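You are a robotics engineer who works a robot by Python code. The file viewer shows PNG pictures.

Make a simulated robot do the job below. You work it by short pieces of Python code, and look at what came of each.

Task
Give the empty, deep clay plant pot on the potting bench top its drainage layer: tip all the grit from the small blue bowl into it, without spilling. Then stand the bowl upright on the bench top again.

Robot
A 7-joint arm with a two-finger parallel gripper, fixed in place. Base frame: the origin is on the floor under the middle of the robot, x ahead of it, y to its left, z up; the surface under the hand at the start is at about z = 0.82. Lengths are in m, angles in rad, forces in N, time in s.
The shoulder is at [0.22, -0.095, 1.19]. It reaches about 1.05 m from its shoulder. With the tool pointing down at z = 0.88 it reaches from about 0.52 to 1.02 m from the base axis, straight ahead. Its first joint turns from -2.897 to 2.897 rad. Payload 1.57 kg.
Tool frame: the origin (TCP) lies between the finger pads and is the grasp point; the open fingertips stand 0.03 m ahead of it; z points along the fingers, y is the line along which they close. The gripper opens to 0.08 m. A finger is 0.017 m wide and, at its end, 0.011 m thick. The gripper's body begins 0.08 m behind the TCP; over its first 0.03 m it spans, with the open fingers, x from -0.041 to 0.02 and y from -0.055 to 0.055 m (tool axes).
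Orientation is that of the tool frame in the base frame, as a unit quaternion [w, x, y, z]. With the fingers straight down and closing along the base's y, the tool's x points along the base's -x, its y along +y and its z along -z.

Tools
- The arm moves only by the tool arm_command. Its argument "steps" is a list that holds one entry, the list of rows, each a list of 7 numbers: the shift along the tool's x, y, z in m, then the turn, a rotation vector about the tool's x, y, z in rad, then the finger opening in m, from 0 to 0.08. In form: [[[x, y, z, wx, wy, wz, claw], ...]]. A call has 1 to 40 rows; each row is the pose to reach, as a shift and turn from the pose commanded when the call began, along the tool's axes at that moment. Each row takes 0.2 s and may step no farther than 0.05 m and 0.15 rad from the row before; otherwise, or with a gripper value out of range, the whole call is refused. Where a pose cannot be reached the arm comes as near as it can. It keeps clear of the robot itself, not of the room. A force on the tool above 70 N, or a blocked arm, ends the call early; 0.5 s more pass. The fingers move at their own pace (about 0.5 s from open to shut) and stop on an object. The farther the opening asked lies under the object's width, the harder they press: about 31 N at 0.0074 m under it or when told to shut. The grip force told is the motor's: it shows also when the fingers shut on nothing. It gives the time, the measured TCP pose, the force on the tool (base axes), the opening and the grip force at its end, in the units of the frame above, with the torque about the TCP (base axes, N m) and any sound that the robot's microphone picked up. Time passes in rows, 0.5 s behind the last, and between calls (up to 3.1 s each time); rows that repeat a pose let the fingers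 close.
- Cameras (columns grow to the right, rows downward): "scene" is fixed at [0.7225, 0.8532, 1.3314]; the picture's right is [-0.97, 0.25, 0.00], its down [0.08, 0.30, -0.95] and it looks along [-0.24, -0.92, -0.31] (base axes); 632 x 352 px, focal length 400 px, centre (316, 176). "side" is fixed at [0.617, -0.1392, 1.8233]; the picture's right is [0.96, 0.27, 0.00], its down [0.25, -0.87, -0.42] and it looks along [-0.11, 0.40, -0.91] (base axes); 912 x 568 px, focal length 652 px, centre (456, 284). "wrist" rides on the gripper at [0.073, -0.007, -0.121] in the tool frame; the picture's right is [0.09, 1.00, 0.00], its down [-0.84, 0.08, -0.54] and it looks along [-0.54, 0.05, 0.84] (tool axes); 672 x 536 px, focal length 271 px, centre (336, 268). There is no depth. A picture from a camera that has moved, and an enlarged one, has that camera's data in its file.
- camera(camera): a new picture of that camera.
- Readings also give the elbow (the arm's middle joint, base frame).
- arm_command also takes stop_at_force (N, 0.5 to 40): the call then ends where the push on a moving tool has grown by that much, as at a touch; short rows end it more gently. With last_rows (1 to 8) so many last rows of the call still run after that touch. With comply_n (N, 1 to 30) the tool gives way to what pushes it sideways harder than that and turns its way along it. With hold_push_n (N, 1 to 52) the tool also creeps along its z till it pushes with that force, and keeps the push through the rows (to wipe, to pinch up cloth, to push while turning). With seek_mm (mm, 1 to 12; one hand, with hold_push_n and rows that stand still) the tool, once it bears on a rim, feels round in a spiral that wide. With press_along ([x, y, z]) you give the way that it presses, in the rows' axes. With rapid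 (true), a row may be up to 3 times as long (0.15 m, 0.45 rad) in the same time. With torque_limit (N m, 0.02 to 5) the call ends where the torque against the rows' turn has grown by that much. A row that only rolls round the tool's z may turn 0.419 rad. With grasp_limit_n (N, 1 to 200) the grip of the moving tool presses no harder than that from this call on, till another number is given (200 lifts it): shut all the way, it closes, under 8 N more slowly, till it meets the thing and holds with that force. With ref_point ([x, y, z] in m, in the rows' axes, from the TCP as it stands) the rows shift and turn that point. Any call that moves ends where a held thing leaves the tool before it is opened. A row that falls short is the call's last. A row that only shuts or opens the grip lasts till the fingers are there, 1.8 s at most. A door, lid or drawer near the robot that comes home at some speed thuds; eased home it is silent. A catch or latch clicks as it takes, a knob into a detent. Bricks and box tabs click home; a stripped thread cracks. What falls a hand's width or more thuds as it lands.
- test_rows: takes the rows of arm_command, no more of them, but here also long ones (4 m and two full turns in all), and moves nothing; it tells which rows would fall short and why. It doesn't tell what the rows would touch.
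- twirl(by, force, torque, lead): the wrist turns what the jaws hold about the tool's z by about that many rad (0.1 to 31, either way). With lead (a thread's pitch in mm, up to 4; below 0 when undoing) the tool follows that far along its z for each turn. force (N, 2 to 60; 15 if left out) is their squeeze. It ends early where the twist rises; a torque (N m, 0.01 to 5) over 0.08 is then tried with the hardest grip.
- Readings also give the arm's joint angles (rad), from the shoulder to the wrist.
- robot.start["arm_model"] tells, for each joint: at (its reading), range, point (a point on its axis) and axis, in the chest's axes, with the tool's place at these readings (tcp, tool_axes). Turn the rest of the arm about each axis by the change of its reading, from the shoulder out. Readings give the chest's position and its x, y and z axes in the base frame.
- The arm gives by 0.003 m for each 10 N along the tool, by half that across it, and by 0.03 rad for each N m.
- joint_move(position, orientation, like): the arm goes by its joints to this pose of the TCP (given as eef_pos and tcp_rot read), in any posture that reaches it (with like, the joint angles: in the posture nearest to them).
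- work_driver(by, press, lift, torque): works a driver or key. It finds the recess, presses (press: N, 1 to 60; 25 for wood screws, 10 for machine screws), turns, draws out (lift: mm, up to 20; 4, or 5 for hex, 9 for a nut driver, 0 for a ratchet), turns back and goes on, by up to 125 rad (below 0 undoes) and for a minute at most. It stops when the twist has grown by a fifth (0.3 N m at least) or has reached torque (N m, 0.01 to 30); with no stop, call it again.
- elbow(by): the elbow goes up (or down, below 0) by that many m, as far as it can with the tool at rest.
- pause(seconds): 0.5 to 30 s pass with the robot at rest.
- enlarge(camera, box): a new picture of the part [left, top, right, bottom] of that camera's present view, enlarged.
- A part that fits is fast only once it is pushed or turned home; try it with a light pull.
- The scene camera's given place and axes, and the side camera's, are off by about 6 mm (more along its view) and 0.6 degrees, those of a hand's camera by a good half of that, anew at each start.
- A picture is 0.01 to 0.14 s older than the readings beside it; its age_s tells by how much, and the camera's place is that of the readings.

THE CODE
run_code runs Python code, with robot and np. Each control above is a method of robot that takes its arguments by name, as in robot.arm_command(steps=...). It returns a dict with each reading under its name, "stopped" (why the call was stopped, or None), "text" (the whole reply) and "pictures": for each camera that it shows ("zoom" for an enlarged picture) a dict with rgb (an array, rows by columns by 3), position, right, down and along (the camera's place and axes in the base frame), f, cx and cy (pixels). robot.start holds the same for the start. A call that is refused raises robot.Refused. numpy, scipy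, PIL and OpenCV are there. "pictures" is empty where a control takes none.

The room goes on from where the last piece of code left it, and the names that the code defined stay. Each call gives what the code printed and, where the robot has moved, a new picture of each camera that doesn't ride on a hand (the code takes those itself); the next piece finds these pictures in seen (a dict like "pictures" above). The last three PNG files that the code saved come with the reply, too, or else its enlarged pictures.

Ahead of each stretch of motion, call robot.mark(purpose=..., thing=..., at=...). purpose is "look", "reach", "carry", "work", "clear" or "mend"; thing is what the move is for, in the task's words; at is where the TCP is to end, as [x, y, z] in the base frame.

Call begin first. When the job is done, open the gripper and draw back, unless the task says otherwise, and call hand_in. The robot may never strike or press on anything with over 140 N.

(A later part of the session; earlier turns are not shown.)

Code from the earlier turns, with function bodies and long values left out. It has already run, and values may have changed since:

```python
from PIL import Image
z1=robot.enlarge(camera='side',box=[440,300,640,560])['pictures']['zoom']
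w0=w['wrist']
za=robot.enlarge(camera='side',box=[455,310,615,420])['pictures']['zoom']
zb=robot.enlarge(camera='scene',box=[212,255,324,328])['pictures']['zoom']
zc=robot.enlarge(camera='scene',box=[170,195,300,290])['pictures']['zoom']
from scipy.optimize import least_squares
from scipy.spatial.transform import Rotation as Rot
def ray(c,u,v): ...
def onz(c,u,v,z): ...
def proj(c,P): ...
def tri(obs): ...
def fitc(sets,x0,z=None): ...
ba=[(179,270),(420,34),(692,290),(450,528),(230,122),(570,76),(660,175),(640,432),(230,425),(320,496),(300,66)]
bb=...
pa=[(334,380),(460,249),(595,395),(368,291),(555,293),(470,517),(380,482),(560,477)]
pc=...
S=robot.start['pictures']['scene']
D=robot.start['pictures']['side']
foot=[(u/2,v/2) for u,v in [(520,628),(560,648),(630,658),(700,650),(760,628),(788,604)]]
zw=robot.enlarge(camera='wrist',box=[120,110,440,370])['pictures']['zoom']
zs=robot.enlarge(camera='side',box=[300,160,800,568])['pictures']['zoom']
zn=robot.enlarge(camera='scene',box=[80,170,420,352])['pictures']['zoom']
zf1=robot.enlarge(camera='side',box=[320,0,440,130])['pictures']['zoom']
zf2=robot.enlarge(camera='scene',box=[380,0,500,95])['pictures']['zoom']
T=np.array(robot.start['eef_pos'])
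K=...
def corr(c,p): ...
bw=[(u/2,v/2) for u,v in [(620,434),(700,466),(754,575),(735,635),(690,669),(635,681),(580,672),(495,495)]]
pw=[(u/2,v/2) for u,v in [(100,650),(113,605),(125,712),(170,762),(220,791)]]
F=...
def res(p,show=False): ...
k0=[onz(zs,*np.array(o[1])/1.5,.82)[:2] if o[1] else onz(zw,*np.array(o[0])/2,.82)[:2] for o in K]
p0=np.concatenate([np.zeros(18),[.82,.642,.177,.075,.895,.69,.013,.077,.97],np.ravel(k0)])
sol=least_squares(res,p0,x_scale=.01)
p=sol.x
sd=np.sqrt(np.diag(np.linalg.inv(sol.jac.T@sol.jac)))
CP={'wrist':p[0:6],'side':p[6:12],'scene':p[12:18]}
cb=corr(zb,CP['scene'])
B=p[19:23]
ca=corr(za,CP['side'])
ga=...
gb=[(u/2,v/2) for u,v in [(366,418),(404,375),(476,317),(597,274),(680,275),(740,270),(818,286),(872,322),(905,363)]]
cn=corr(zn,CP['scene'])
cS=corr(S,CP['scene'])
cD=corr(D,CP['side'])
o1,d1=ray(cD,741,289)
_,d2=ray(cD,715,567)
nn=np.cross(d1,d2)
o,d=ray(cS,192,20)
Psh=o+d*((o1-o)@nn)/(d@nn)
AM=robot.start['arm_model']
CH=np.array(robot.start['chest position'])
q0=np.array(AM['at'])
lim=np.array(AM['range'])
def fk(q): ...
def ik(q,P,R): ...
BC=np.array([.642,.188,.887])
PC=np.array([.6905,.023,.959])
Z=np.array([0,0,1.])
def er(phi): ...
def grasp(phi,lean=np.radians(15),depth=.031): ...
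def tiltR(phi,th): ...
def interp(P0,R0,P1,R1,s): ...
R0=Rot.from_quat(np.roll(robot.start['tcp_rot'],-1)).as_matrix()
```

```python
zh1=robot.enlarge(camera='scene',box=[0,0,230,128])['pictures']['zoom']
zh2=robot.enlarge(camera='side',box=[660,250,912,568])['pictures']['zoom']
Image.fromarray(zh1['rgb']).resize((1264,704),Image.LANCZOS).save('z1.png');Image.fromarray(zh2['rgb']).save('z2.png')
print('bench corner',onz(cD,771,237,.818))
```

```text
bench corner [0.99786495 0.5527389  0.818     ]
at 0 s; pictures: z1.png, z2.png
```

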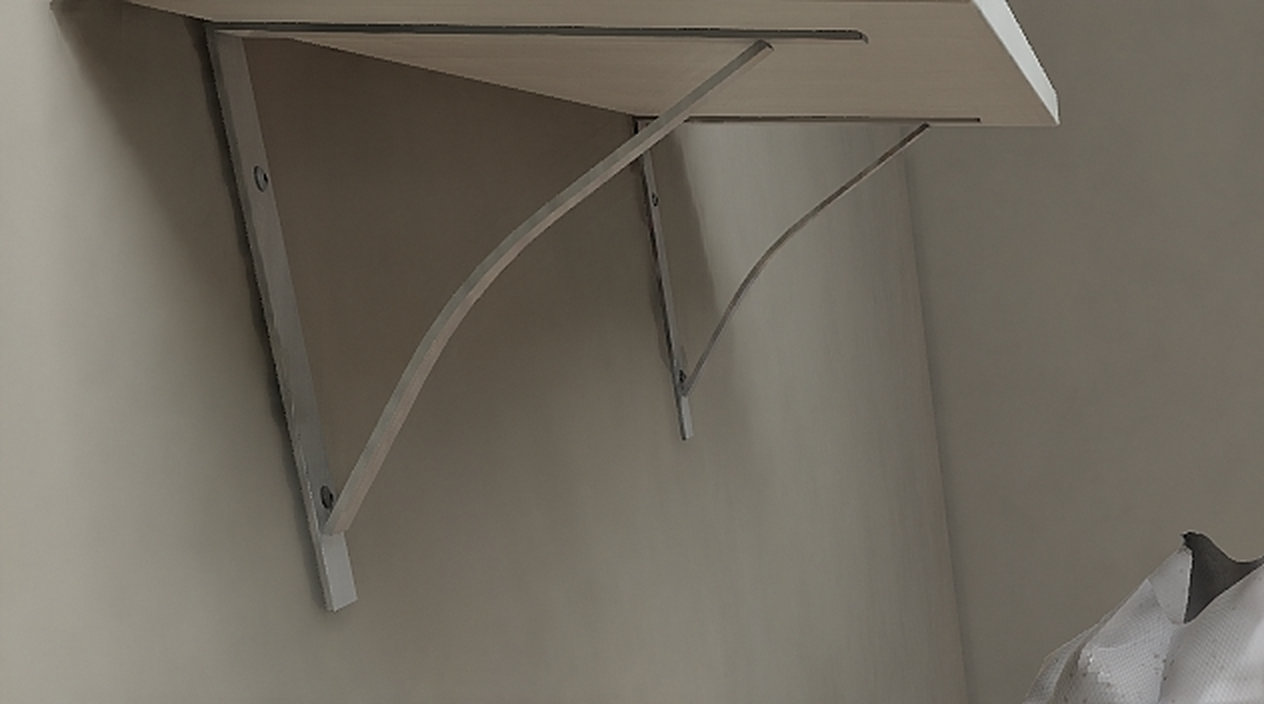

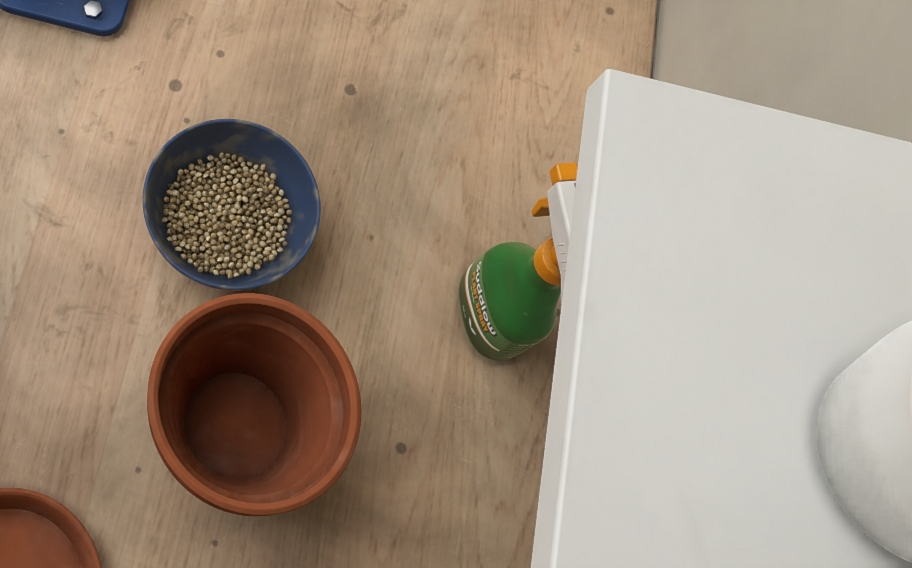

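```python
ch=corr(zh1,CP['scene'])
for u,v in [(210,25),(640,117),(330,610)]:
    o,d=ray(ch,u/2,v/2);print((o+d*(1.0-o[0])/d[0]).round(3))
c2=corr(zh2,CP['side'])
for z in (1.37,1.39): print(onz(c2,588,90,z).round(3),onz(c2,531,567,z).round(3),onz(ch,1058/2,124/2,z).round(3))
def rows_from(P0,R0_,poses):
    return [list(map(float,np.r_[R0_.T@(P-P0),Rot.from_matrix(R0_.T@R).as_rotvec(),w])) for P,R,w in poses]
def sm(s): return s*s*(3-2*s)
for ph in (75,82,90):
    phi=np.radians(ph);Pg,Rg=grasp(phi)
    poses=[(Pg-Rg[:,2]*.08,Rg,.03),(Pg,Rg,.03),(Pg+Z*.15,Rg,.03)]
    for th in np.arange(30,136,15):
        Rb=tiltR(phi,np.radians(th));lip=PC+er(phi)*.02+Z*(.02+max(0,60-th)*.001)
        C=lip+Rb@er(phi)*.075
        poses.append((C+Rb@(Pg-BC),Rb@Rg,.03))
    print(ph,robot.test_rows(steps=[rows_from(T,R0,poses)])['text'])
```

```text
[ 1.    -0.015  1.385]
[ 1.    -0.697  1.384]
[ 1.    -0.013  1.197]
[0.765 0.111 1.37 ] [ 0.764 -0.083  1.37 ] [ 0.75  -0.374  1.37 ]
[0.758 0.1   1.39 ] [ 0.758 -0.085  1.39 ] [ 0.762 -0.914  1.39 ]
75 every row is in reach
82 every row is in reach
90 every row is in reach
at 0 s; pictures: scene, side
```

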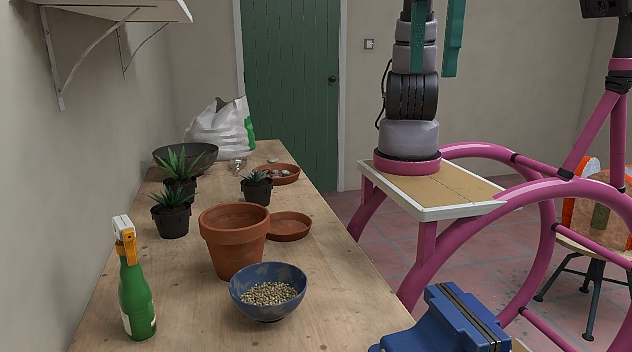

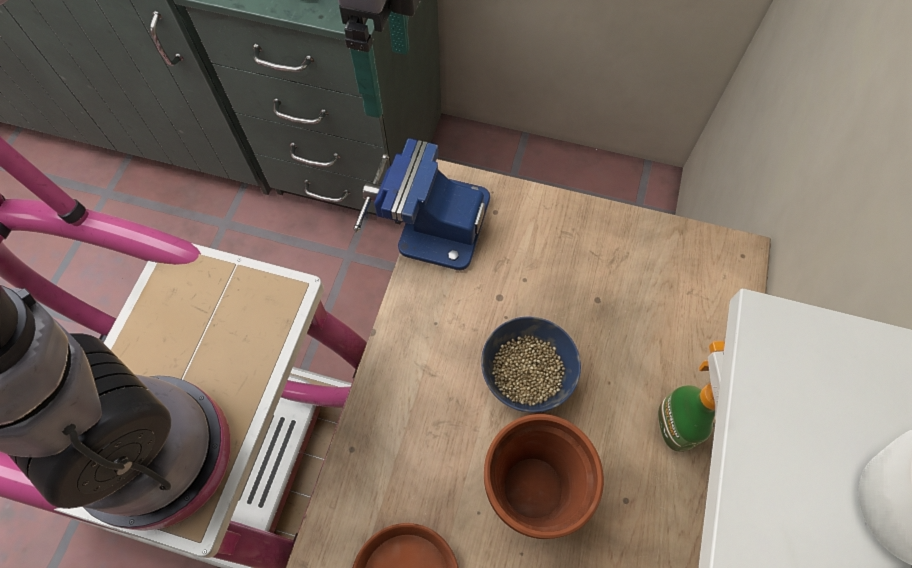

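```python
phi=np.radians(80);Pg,Rg=grasp(phi)
cmd={'P':T.copy(),'R':R0.copy()}
def RQ(r): return Rot.from_quat(np.roll(r['tcp_rot'],-1)).as_matrix()
def go(poses,**kw):
    r=robot.arm_command(steps=[rows_from(cmd['P'],cmd['R'],poses)],**kw)
    if r['stopped']: cmd['P'],cmd['R']=np.array(r['eef_pos']),RQ(r)
    else: cmd['P'],cmd['R']=poses[-1][0].copy(),poses[-1][1].copy()
    print(r['text']);print('err',(np.array(r['eef_pos'])-poses[-1][0]).round(4),Rot.from_matrix(RQ(r)@poses[-1][1].T).as_rotvec().round(3))
    return r
Pp=Pg-Rg[:,2]*.055
Pc=Pp-Rg[:,2]*.15
N=16;poses=[]
for i in range(1,N+1):
    s=sm(i/N);P=(1-s)**2*T+2*s*(1-s)*Pc+s*s*Pp
    poses.append((P,interp(T,R0,Pp,Rg,s)[1],.08+(.03-.08)*s))
print(np.linalg.norm(np.diff([T]+[a[0] for a in poses],axis=0),axis=1).max())
robot.mark(purpose='reach',thing='small blue bowl',at=list(map(float,Pg)))
r=go(poses)
w1=robot.camera(camera='wrist')['pictures']['wrist']
zb1=robot.enlarge(camera='scene',box=[170,210,380,335])['pictures']['zoom']
za1=robot.enlarge(camera='side',box=[380,170,700,430])['pictures']['zoom']
Image.fromarray(w1['rgb']).resize((1344,1072),Image.LANCZOS).save('z1.png');Image.fromarray(zb1['rgb']).resize((1264,704),Image.LANCZOS).save('z2.png');Image.fromarray(za1['rgb']).save('z3.png')
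```

```text
0.04586388072476277
time: 4.6
eef_pos: [0.6552, 0.2732, 0.9396]
tcp_rot: [-0.01, 0.085, 0.988, -0.131]
contact_force: [0.1, 0.4, 0.4]
ft_torque: [-0.03, -0.02, 0.02]
width: 0.029
finger_force: 0.0
joint angles: [-0.864, 0.857, -0.145, 1.658, -0.328, 0.983, 0.719]
elbow: [0.4567, 0.1707, 1.4457]
joints allow a turn about the tool's z of: [4.014, -4.189]
chest position: [0.2215, 0.0007, 1.1897]
chest axes: [[1.0, 0.0, -0.001], [0.0, 1.0, -0.0005], [0.001, 0.0005, 1.0]]
err [-0.002  -0.0009  0.0004] [-0.002 -0.002  0.003]
at 5 s; pictures: scene, side, z1.png, z2.png, z3.png
```

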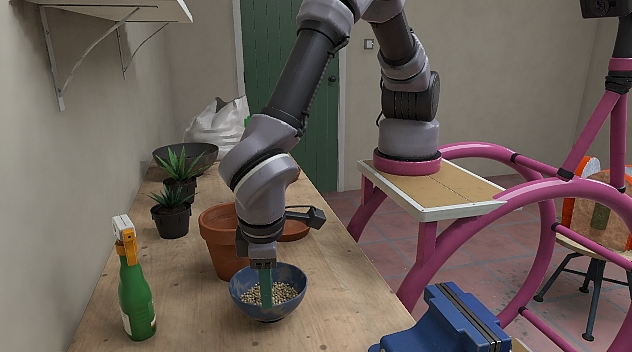

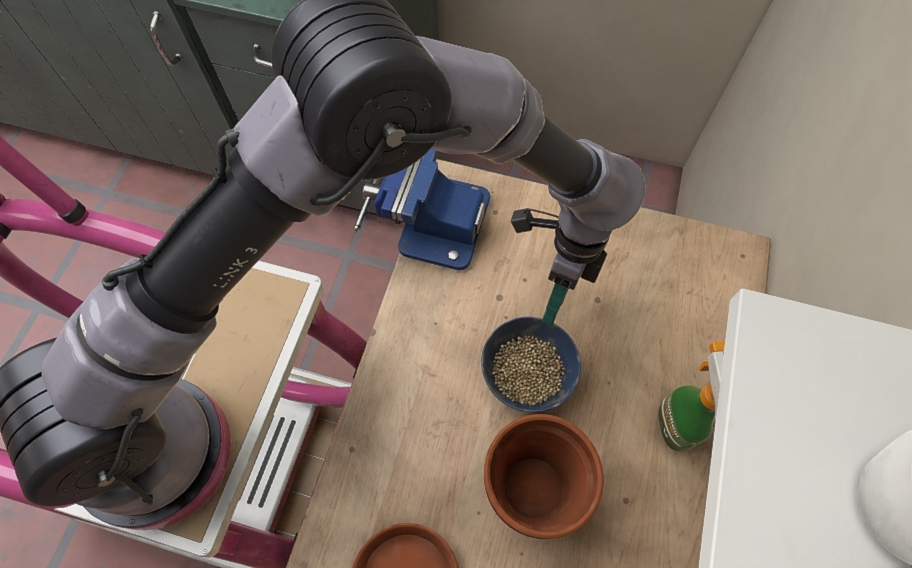

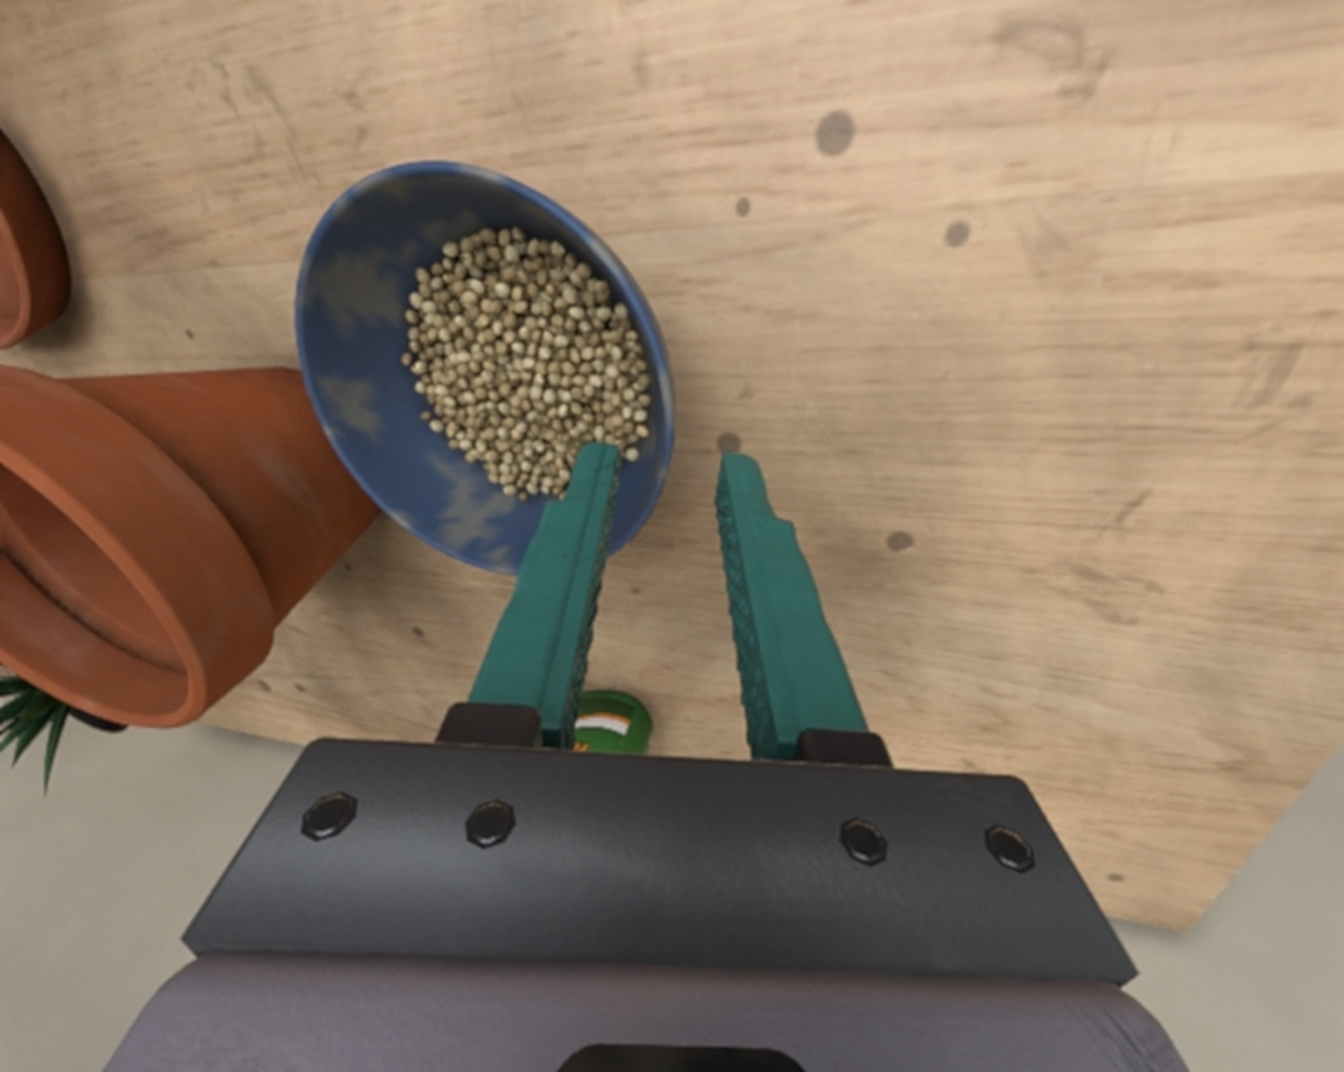

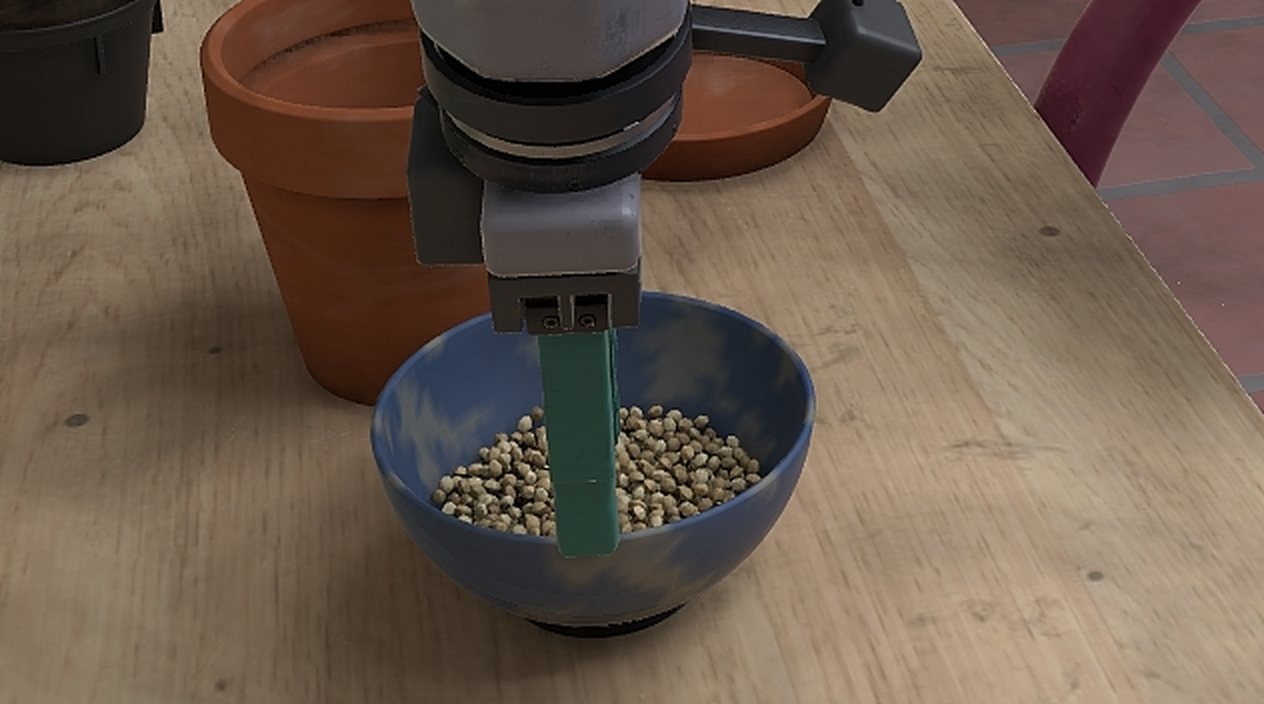

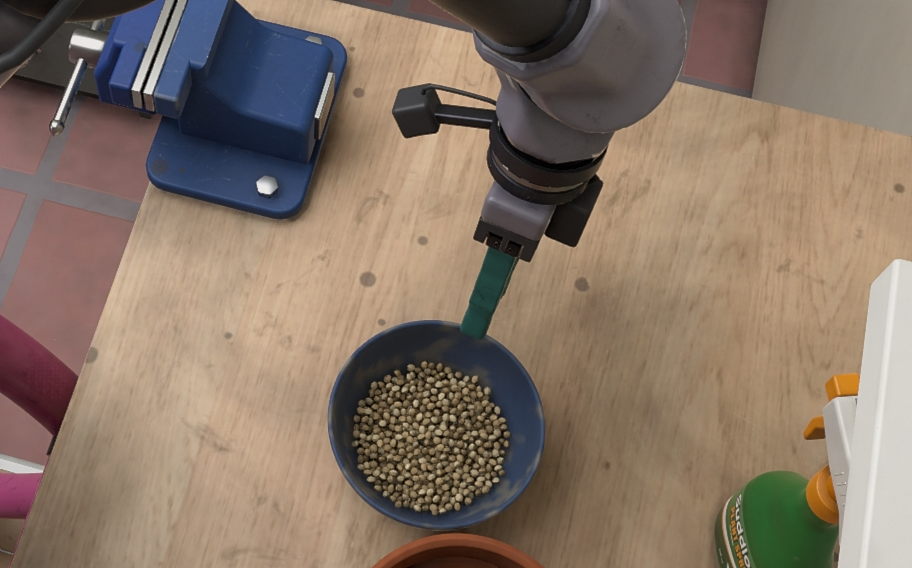

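```python
def wcorr(c,r):
    M=RQ(r)@R0.T
    return corr(c,np.r_[M@CP['wrist'][:3],M@CP['wrist'][3:]])
r1=r
cw1=wcorr(w1,r)
bw1=[(u/2,v/2) for u,v in [(430,160),(350,188),(305,250),(295,310),(305,385),(335,452),(385,514),(450,558),(500,573),(640,530),(668,470),(675,410),(660,330),(610,248),(530,188)]]
pw1=[(u/2,v/2) for u,v in [(206,690),(165,727),(100,716),(40,688),(60,483),(130,552),(180,628)]]
for z in (.882,.886,.89): print(z,fitc([(cw1,bw1)],[.64,.19,.075],z))
for z in (.955,.96): print(z,fitc([(cw1,pw1)],[.69,.02,.075],z))
Pn,Rn=np.array(r['eef_pos']),RQ(r)
for pt in [(.0085,-.0145,.03),(.0085,.0145,.03),(0,.0255,.03),(0,-.0255,.03)]:
    P=Pn+Rn@pt
    print(pt,(2*proj(cw1,P)).round(),(2*proj(corr(zb1,CP['scene']),P)).round(),proj(corr(za1,CP['side']),P).round())
kn=p[27:].reshape(-1,2)
for i,uv in [(2,(834,133)),(3,(743,206)),(4,(957,234)),(5,(899,541)),(6,(728,442))]:
    print(kn[i].round(4),onz(cw1,uv[0]/2,uv[1]/2,p[18]).round(4))
pts=fk(np.array(r['joint angles']));print(pts[0],pts[2][5],proj(cD,pts[2][5]),proj(cS,pts[2][5]),pts[3][5])
```

```text
0.882 (array([0.6438, 0.1844, 0.0767]), np.float64(0.0014))
0.886 (array([0.6425, 0.1873, 0.0749]), np.float64(0.0014))
0.89 (array([0.6412, 0.1902, 0.0731]), np.float64(0.0014))
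0.955 (array([0.6877, 0.0091, 0.0844]), np.float64(0.0018))
0.96 (array([0.6827, 0.0243, 0.0801]), np.float64(0.0017))
(0.0085, -0.0145, 0.03) [620. 443.] [620. 441.] [463. 322.]
(0.0085, 0.0145, 0.03) [719. 452.] [619. 518.] [477. 292.]
(0, 0.0255, 0.03) [752. 481.] [590. 550.] [493. 286.]
(0, -0.0255, 0.03) [582. 467.] [593. 415.] [469. 338.]
[0.5672 0.3082] [0.5669 0.3063 0.8177]
[0.5863 0.277 ] [0.5859 0.275  0.8177]
[0.6004 0.3523] [0.6001 0.3503 0.8177]
[0.7272 0.3491] [0.7263 0.3473 0.8177]
[0.6805 0.2694] [0.6791 0.2672 0.8177]
[0.6552384  0.27202262 0.94233179] [0.66429043 0.32963446 1.1596425 ] [598.71163394 188.69844655] [259.21990921 168.10790965] [-0.47233571  0.59010883 -0.65472937]
at 5 s; pictures: none, as the robot has not moved
```

```python
BC=np.array([.6424,.1872,.8865]);Pg,Rg=grasp(phi,depth=.032)
Pgc=Pg+[.0012,.0005,0]
Ps=cmd['P'].copy()
poses=[(Ps+(Pgc-Ps)*sm(i/6),Rg,.03) for i in range(1,7)]+[(Pgc,Rg,0.0)]
r=go(poses);rg=r
w2=robot.camera(camera='wrist')['pictures']['wrist']
zb2=robot.enlarge(camera='scene',box=[170,210,380,335])['pictures']['zoom']
za2=robot.enlarge(camera='side',box=[455,290,615,420])['pictures']['zoom']
Image.fromarray(w2['rgb']).resize((1344,1072),Image.LANCZOS).save('z1.png');Image.fromarray(zb2['rgb']).resize((1264,704),Image.LANCZOS).save('z2.png');Image.fromarray(za2['rgb']).save('z3.png')
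```

```text
time: 6.8
eef_pos: [0.654, 0.2566, 0.8864]
tcp_rot: [-0.012, 0.086, 0.987, -0.134]
contact_force: [0.5, 0.8, 0.7]
ft_torque: [-0.18, 0.03, 0.01]
width: 0.0114
finger_force: 30.8
joint angles: [-0.846, 0.939, -0.141, 1.676, -0.298, 0.873, 0.75]
elbow: [0.4727, 0.1825, 1.4134]
joints allow a turn about the tool's z of: [3.84, -4.189]
chest position: [0.2216, 0.0008, 1.1897]
chest axes: [[1.0, 0.0, -0.001], [0.0, 1.0, -0.0005], [0.001, 0.0005, 1.0]]
err [-0.0023 -0.003   0.0018] [-0.008  0.002  0.001]
at 7 s; pictures: scene, side, z1.png, z2.png, z3.png
```

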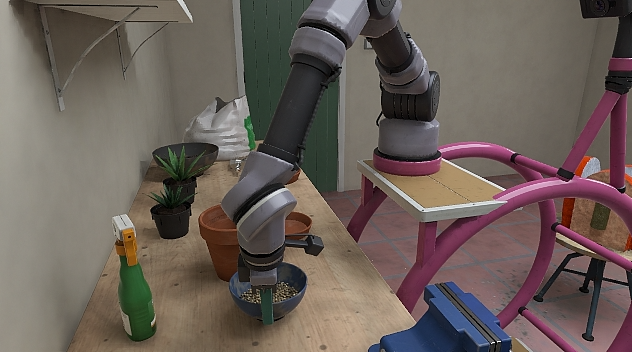

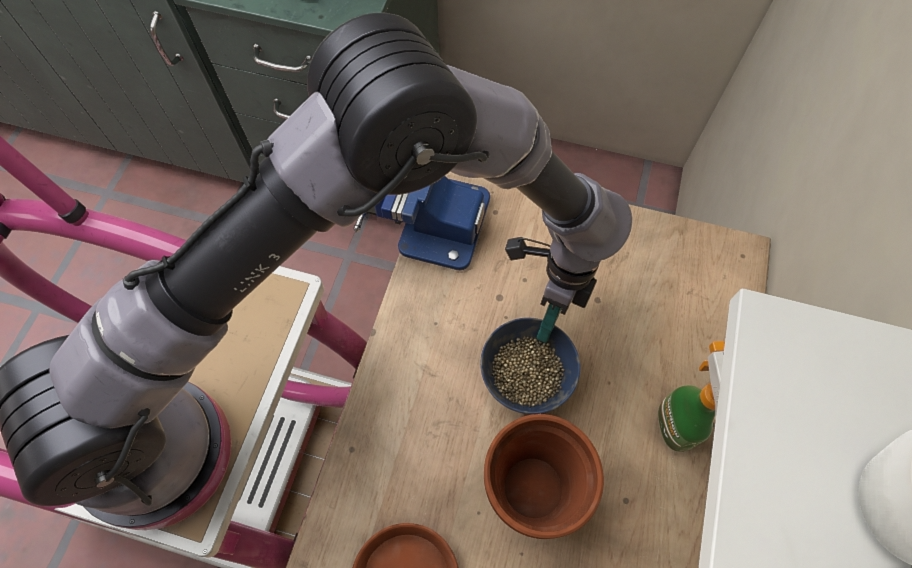

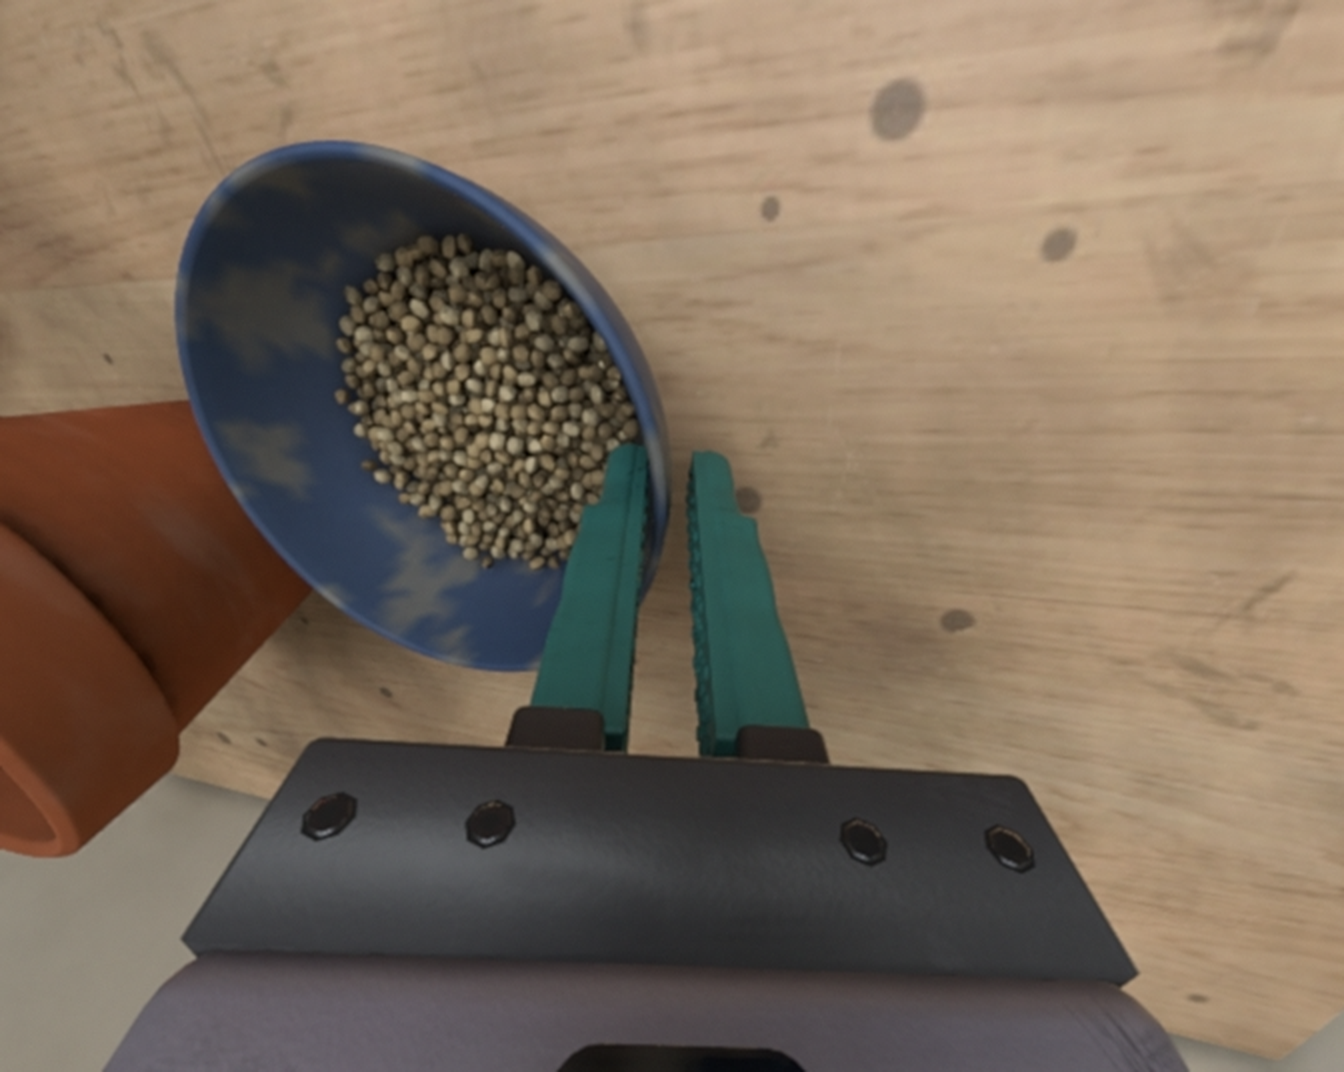

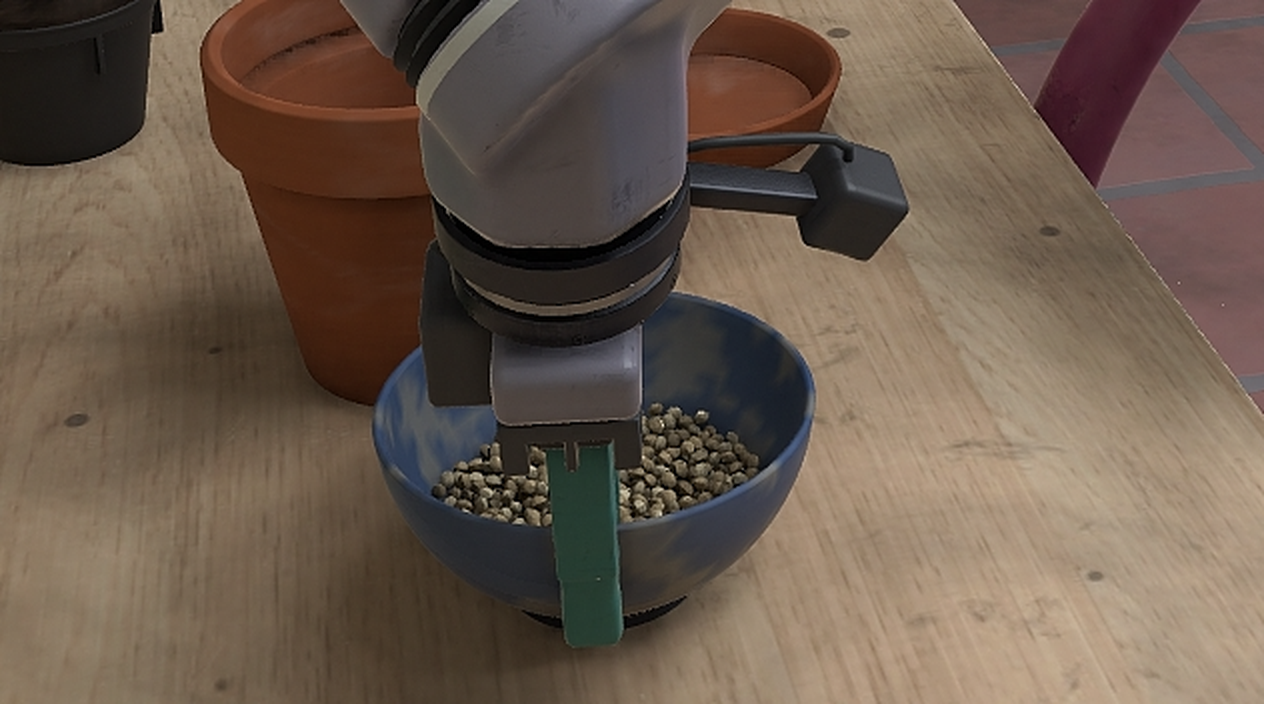

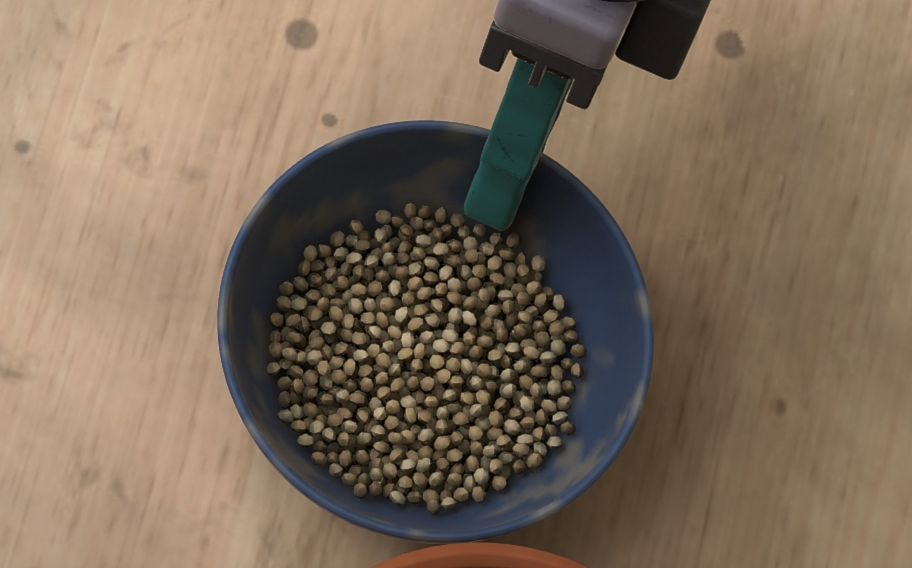

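```python
e=robot.enlarge(camera='wrist',box=[260,190,410,340]);print(e['text'])
Image.fromarray(e['pictures']['zoom']['rgb']).resize((1344,1072),Image.LANCZOS).save('z1.png')
e=robot.enlarge(camera='scene',box=[215,275,325,335])
Image.fromarray(e['pictures']['zoom']['rgb']).resize((1264,704),Image.LANCZOS).save('z2.png')
def fit3(cam,pts,C0,n0,rad=.075):
    a=np.cross(n0,[1,0,0]);a/=np.linalg.norm(a);b=np.cross(n0,a)
    def f(x):
        n=n0+a*x[3]+b*x[4];n/=np.linalg.norm(n);out=[]
        for c,pp in zip(cam,pts):
          for u,v in pp:
            o,d=ray(c,u,v);P=o+d*((x[:3]-o)@n)/(d@n);out.append(np.linalg.norm(P-x[:3])-rad)
        return out
    s=least_squares(f,np.r_[C0,0,0]);n=n0+a*s.x[3]+b*s.x[4]
    return s.x[:3],n/np.linalg.norm(n),np.abs(s.fun).max()
bw2=[(u/2,v/2) for u,v in [(320,140),(240,168),(192,225),(175,305),(190,400),(232,495),(305,583),(400,645),(500,671),(660,550),(669,470),(650,375),(600,282),(520,210),(420,159)]]
print(fit3([cw1],[bw1],BC,Z));print(fit3([wcorr(w2,rg)],[bw2],BC,Z))
```

```text
3.57 times; it has an f, cx and cy of its own
(array([0.64238057, 0.18606024, 0.8830908 ]), array([-0.02375774,  0.02947321,  0.99928319]), np.float64(0.0008563916368252017))
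(array([0.64170445, 0.18296845, 0.88361528]), array([-0.03230158,  0.02469387,  0.99917307]), np.float64(0.0012607819639662426))
at 7 s; pictures: z1.png, z2.png
```

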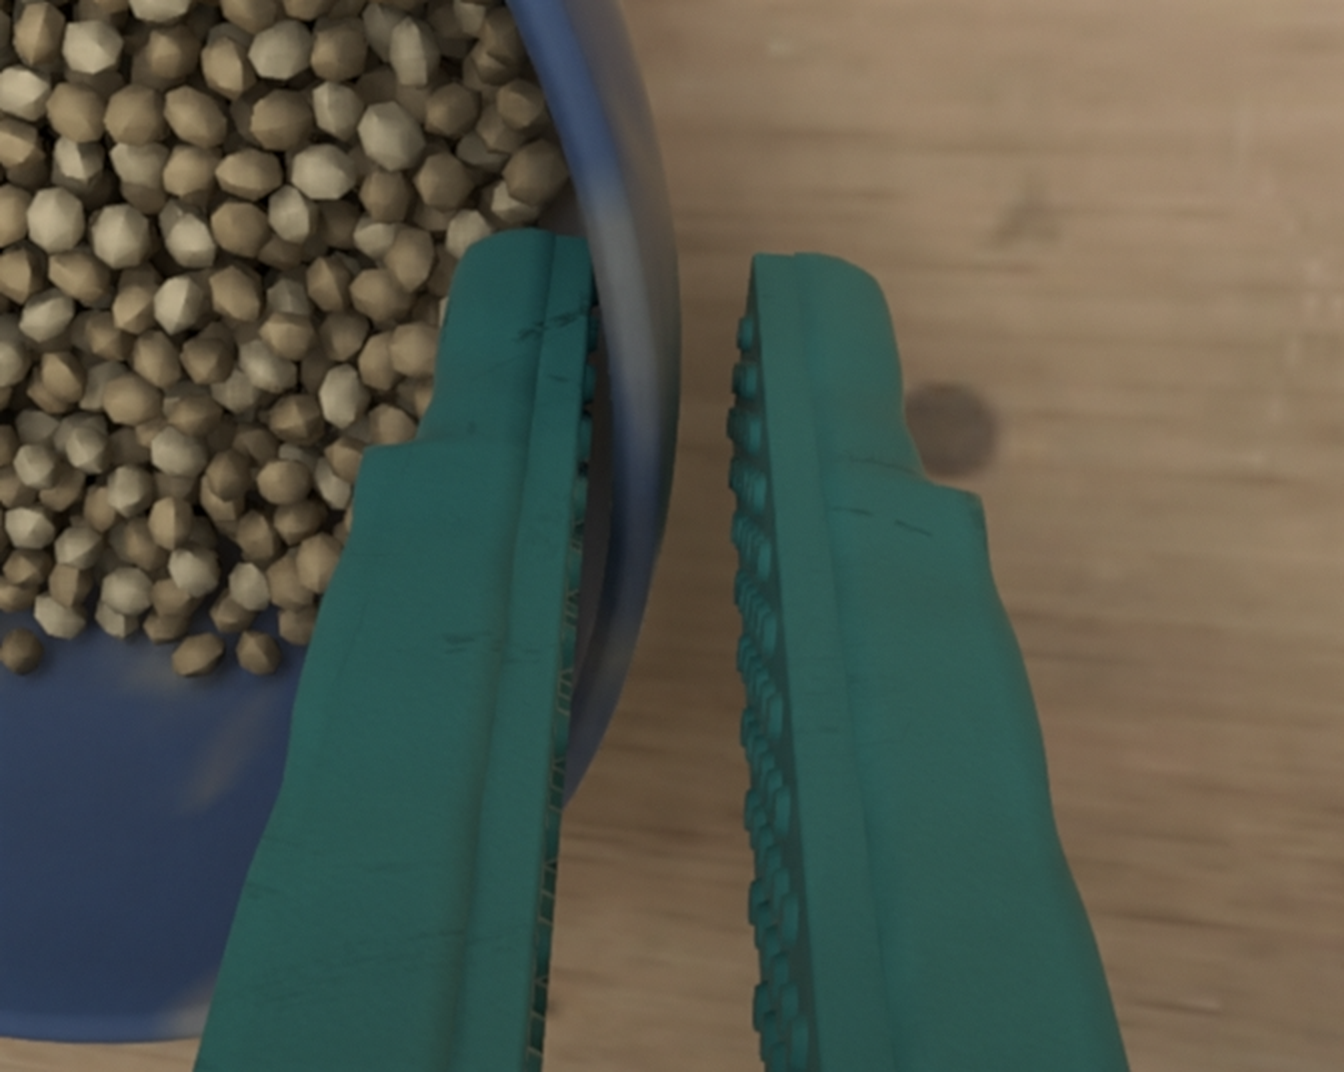

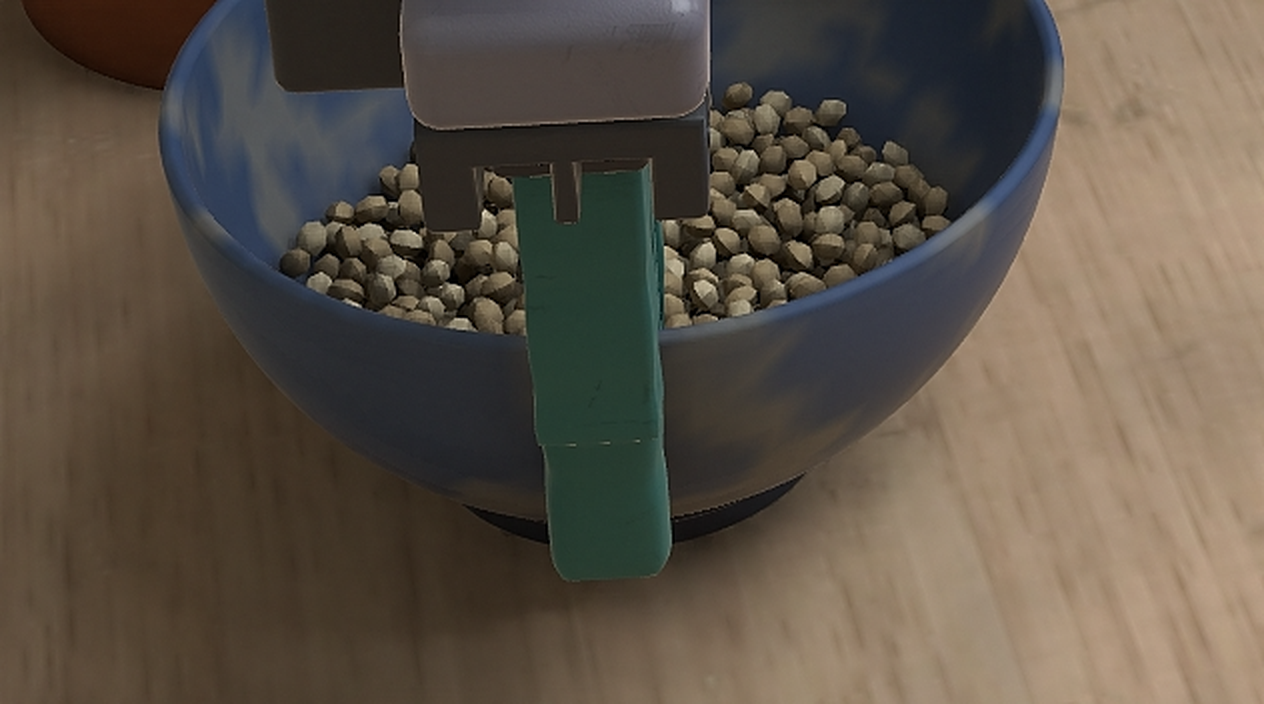

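```python
Pset,Rset=cmd['P'].copy(),cmd['R'].copy()
Rb=tiltR(phi,np.radians(35));lip=PC+er(phi)*.015+Z*.055
robot.mark(purpose='carry',thing='small blue bowl',at=list(map(float,lip+Rb@er(phi)*.149)))
poses=[(Pset+np.array([-.001,.005,.03])*sm(i/4),Rg,0.) for i in range(1,5)]
r=go(poses);r3=r
w3=robot.camera(camera='wrist')['pictures']['wrist']
zb3=robot.enlarge(camera='scene',box=[170,210,380,335])['pictures']['zoom']
Image.fromarray(w3['rgb']).resize((1344,1072),Image.LANCZOS).save('z1.png');Image.fromarray(zb3['rgb']).resize((1264,704),Image.LANCZOS).save('z2.png')
```

```text
time: 8.2
eef_pos: [0.6557, 0.2612, 0.9161]
tcp_rot: [-0.011, 0.087, 0.988, -0.13]
contact_force: [0.4, -0.4, -4.6]
ft_torque: [0.33, -0.08, 0.01]
width: 0.0113
finger_force: 31.1
joint angles: [-0.848, 0.888, -0.141, 1.677, -0.309, 0.923, 0.728]
elbow: [0.4635, 0.173, 1.4314]
joints allow a turn about the tool's z of: [3.84, -4.189]
chest position: [0.2217, 0.0008, 1.1897]
chest axes: [[1.0, 0.0, -0.0011], [0.0, 1.0, -0.0005], [0.0011, 0.0005, 1.0]]
err [ 0.0004 -0.0034  0.0015] [ 0.    -0.001 -0.001]
at 8 s; pictures: scene, side, z1.png, z2.png
```

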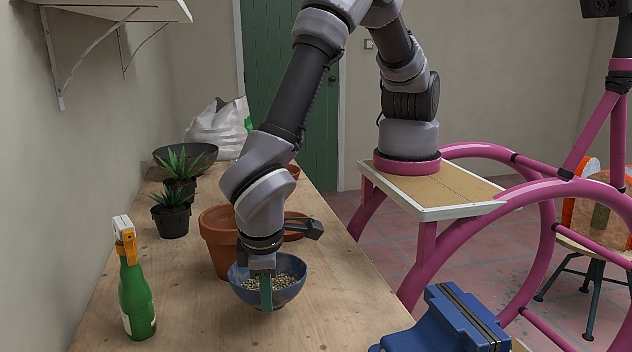

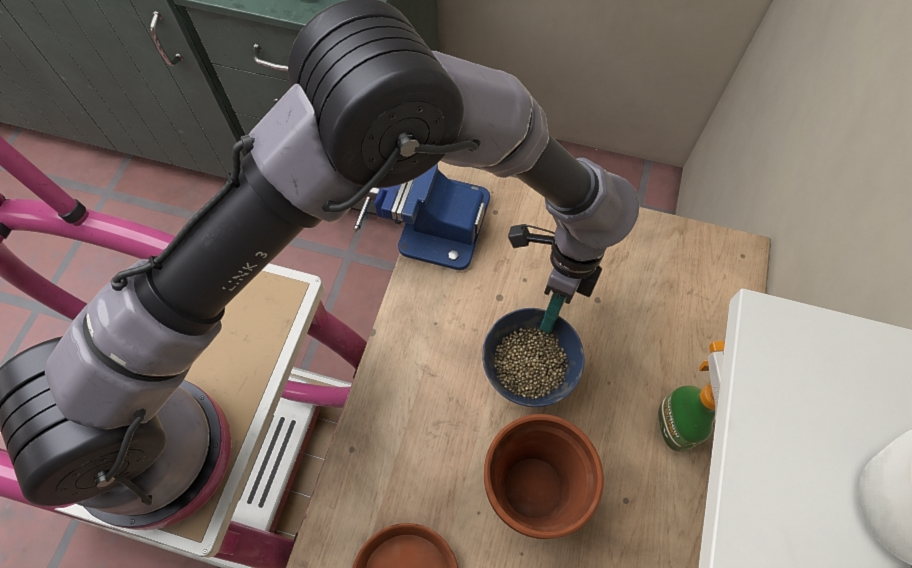

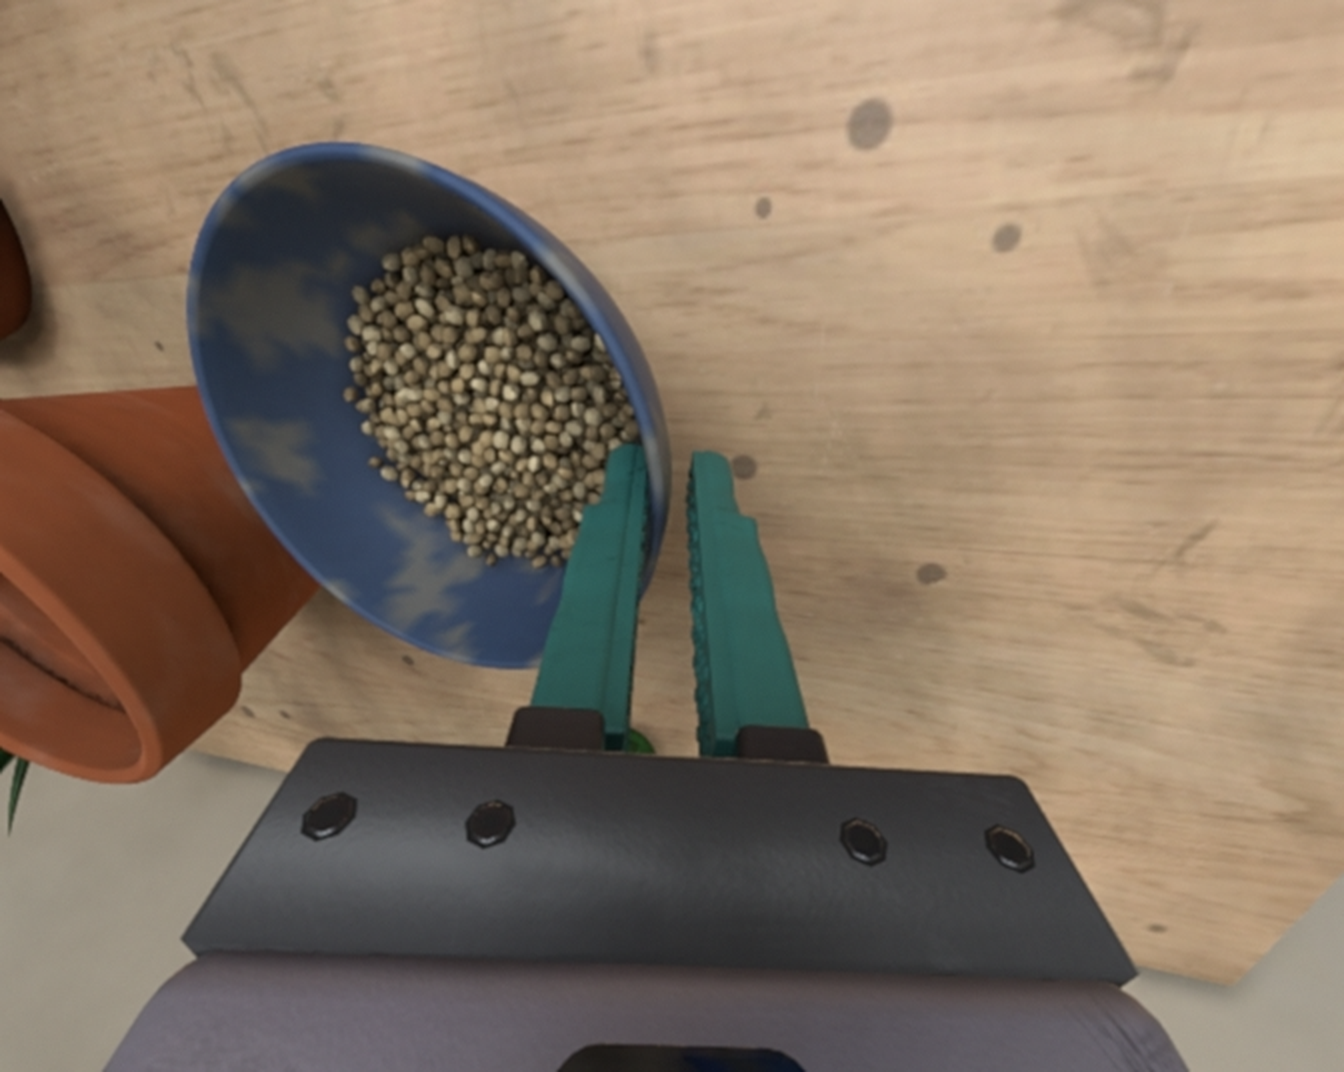

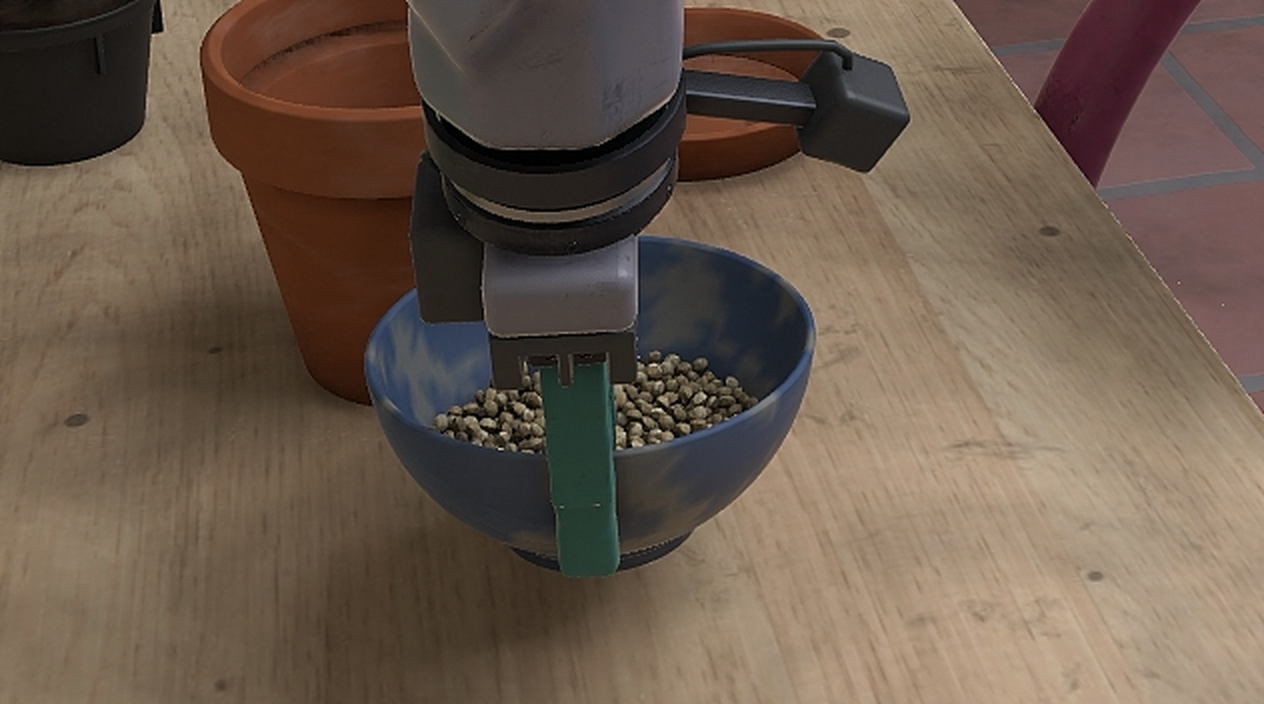

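```python
bw3=[(u/2,v/2) for u,v in [(330,142),(250,169),(203,228),(187,305),(200,398),(243,493),(315,580),(405,641),(505,668),(661,550),(671,470),(652,375),(602,282),(522,210),(422,159)]]
C3,n3,_=fit3([wcorr(w3,r3)],[bw3],BC+Z*.03,Z);print(C3,n3,_)
C1,n1,_=fit3([cw1],[bw1],BC,Z)
C3c=C3+(BC-C1);n3c=n3+(Z-n1);n3c/=np.linalg.norm(n3c);print(C3c,n3c)
th0=np.arcsin(-n3c@er(phi));print('sag',np.degrees(th0))
Ct=RQ(r3).T@(C3c-np.array(r3['eef_pos']));print(Ct)
E=er(phi)
prof=np.array([(.075,0),(.0745,-.005),(.073,-.0115),(.0705,-.0215),(.066,-.0315),(.0595,-.0415),(.05,-.0515),(.04,-.06),(.035,-.069),(.02,-.069),(0,-.069)])
ss=np.linspace(0,len(prof)-1,40);pr=np.c_[np.interp(ss,range(len(prof)),prof[:,0]),np.interp(ss,range(len(prof)),prof[:,1])]
aa=np.linspace(0,2*np.pi,90,endpoint=False)
BP=np.array([[a*np.cos(t),a*np.sin(t),b] for a,b in pr for t in aa])
from scipy.spatial import cKDTree
PC=np.array([.690,.022,.959])
PT=cKDTree(np.array([PC+[a*np.cos(t),a*np.sin(t),b] for a,b in [(.069,0),(.073,0),(.077,0),(.077,-.01),(.077,-.02),(.077,-.03),(.069,-.01)] for t in np.linspace(0,2*np.pi,180)]))
def pose_C(C,th):
    R=tiltR(phi,th-th0)@Rg
    return C-R@Ct,R
def C_lip(d,h,th): return PC+E*d+Z*h+tiltR(phi,th)@E*.075
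def clear(C,th): return PT.query(C+BP@tiltR(phi,th).T)[0].min()
for t in (20,30,40,50,60,70,80,90,100,110,120,130,140):
    th=np.radians(t);d=np.interp(t,[30,60,90,130],[.012,.012,.016,.016])
    hs=[h for h in np.arange(.08,-.03,-.001)]
    for h in hs:
        if clear(C_lip(d,h,th),th)<.018:break
    P,R=pose_C(C_lip(d,h,th),th);W=P-R[:,2]*.225
    print(t,round(d,3),round(h,3),C_lip(d,h,th).round(3),P.round(3),W.round(3))
```

```text
[0.64263712 0.18845294 0.91032158] [-0.02964936 -0.0014336   0.99955933] 0.0012323346153285258
[0.64265655 0.1895927  0.91373078] [-0.00588708 -0.03088301  0.99950567]
sag 1.801452878358251
[ 0.00033931 -0.06969627  0.02111079]
20 0.012 0.068 [0.704 0.103 1.053] [0.717 0.171 1.078] [0.714 0.158 1.302]
30 0.012 0.057 [0.703 0.098 1.054] [0.715 0.16  1.09 ] [0.706 0.109 1.309]
40 0.012 0.042 [0.702 0.09  1.049] [0.712 0.145 1.096] [0.697 0.058 1.303]
50 0.012 0.031 [0.7   0.081 1.047] [0.709 0.127 1.103] [0.688 0.006 1.292]
60 0.012 0.022 [0.699 0.071 1.046] [0.705 0.106 1.109] [ 0.678 -0.045  1.273]
70 0.013 0.014 [0.697 0.06  1.043] [0.701 0.085 1.112] [ 0.67  -0.093  1.247]
80 0.015 0.006 [0.695 0.049 1.039] [0.697 0.062 1.111] [ 0.662 -0.136  1.212]
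90 0.016 -0.002 [0.693 0.038 1.032] [0.693 0.038 1.105] [ 0.656 -0.174  1.17 ]
100 0.016 -0.012 [0.691 0.025 1.021] [0.689 0.012 1.093] [ 0.65  -0.208  1.119]
110 0.016 -0.011 [0.688 0.012 1.018] [ 0.684 -0.012  1.087] [ 0.645 -0.233  1.074]
120 0.016 -0.01 [6.860e-01 1.000e-03 1.014e+00] [ 0.68  -0.035  1.077] [ 0.642 -0.251  1.026]
130 0.016 -0.007 [ 0.684 -0.01   1.009] [ 0.677 -0.056  1.065] [ 0.641 -0.26   0.977]
140 0.016 -0.004 [ 0.683 -0.019  1.003] [ 0.673 -0.074  1.05 ] [ 0.641 -0.259  0.927]
at 8 s; pictures: none, as the robot has not moved
```

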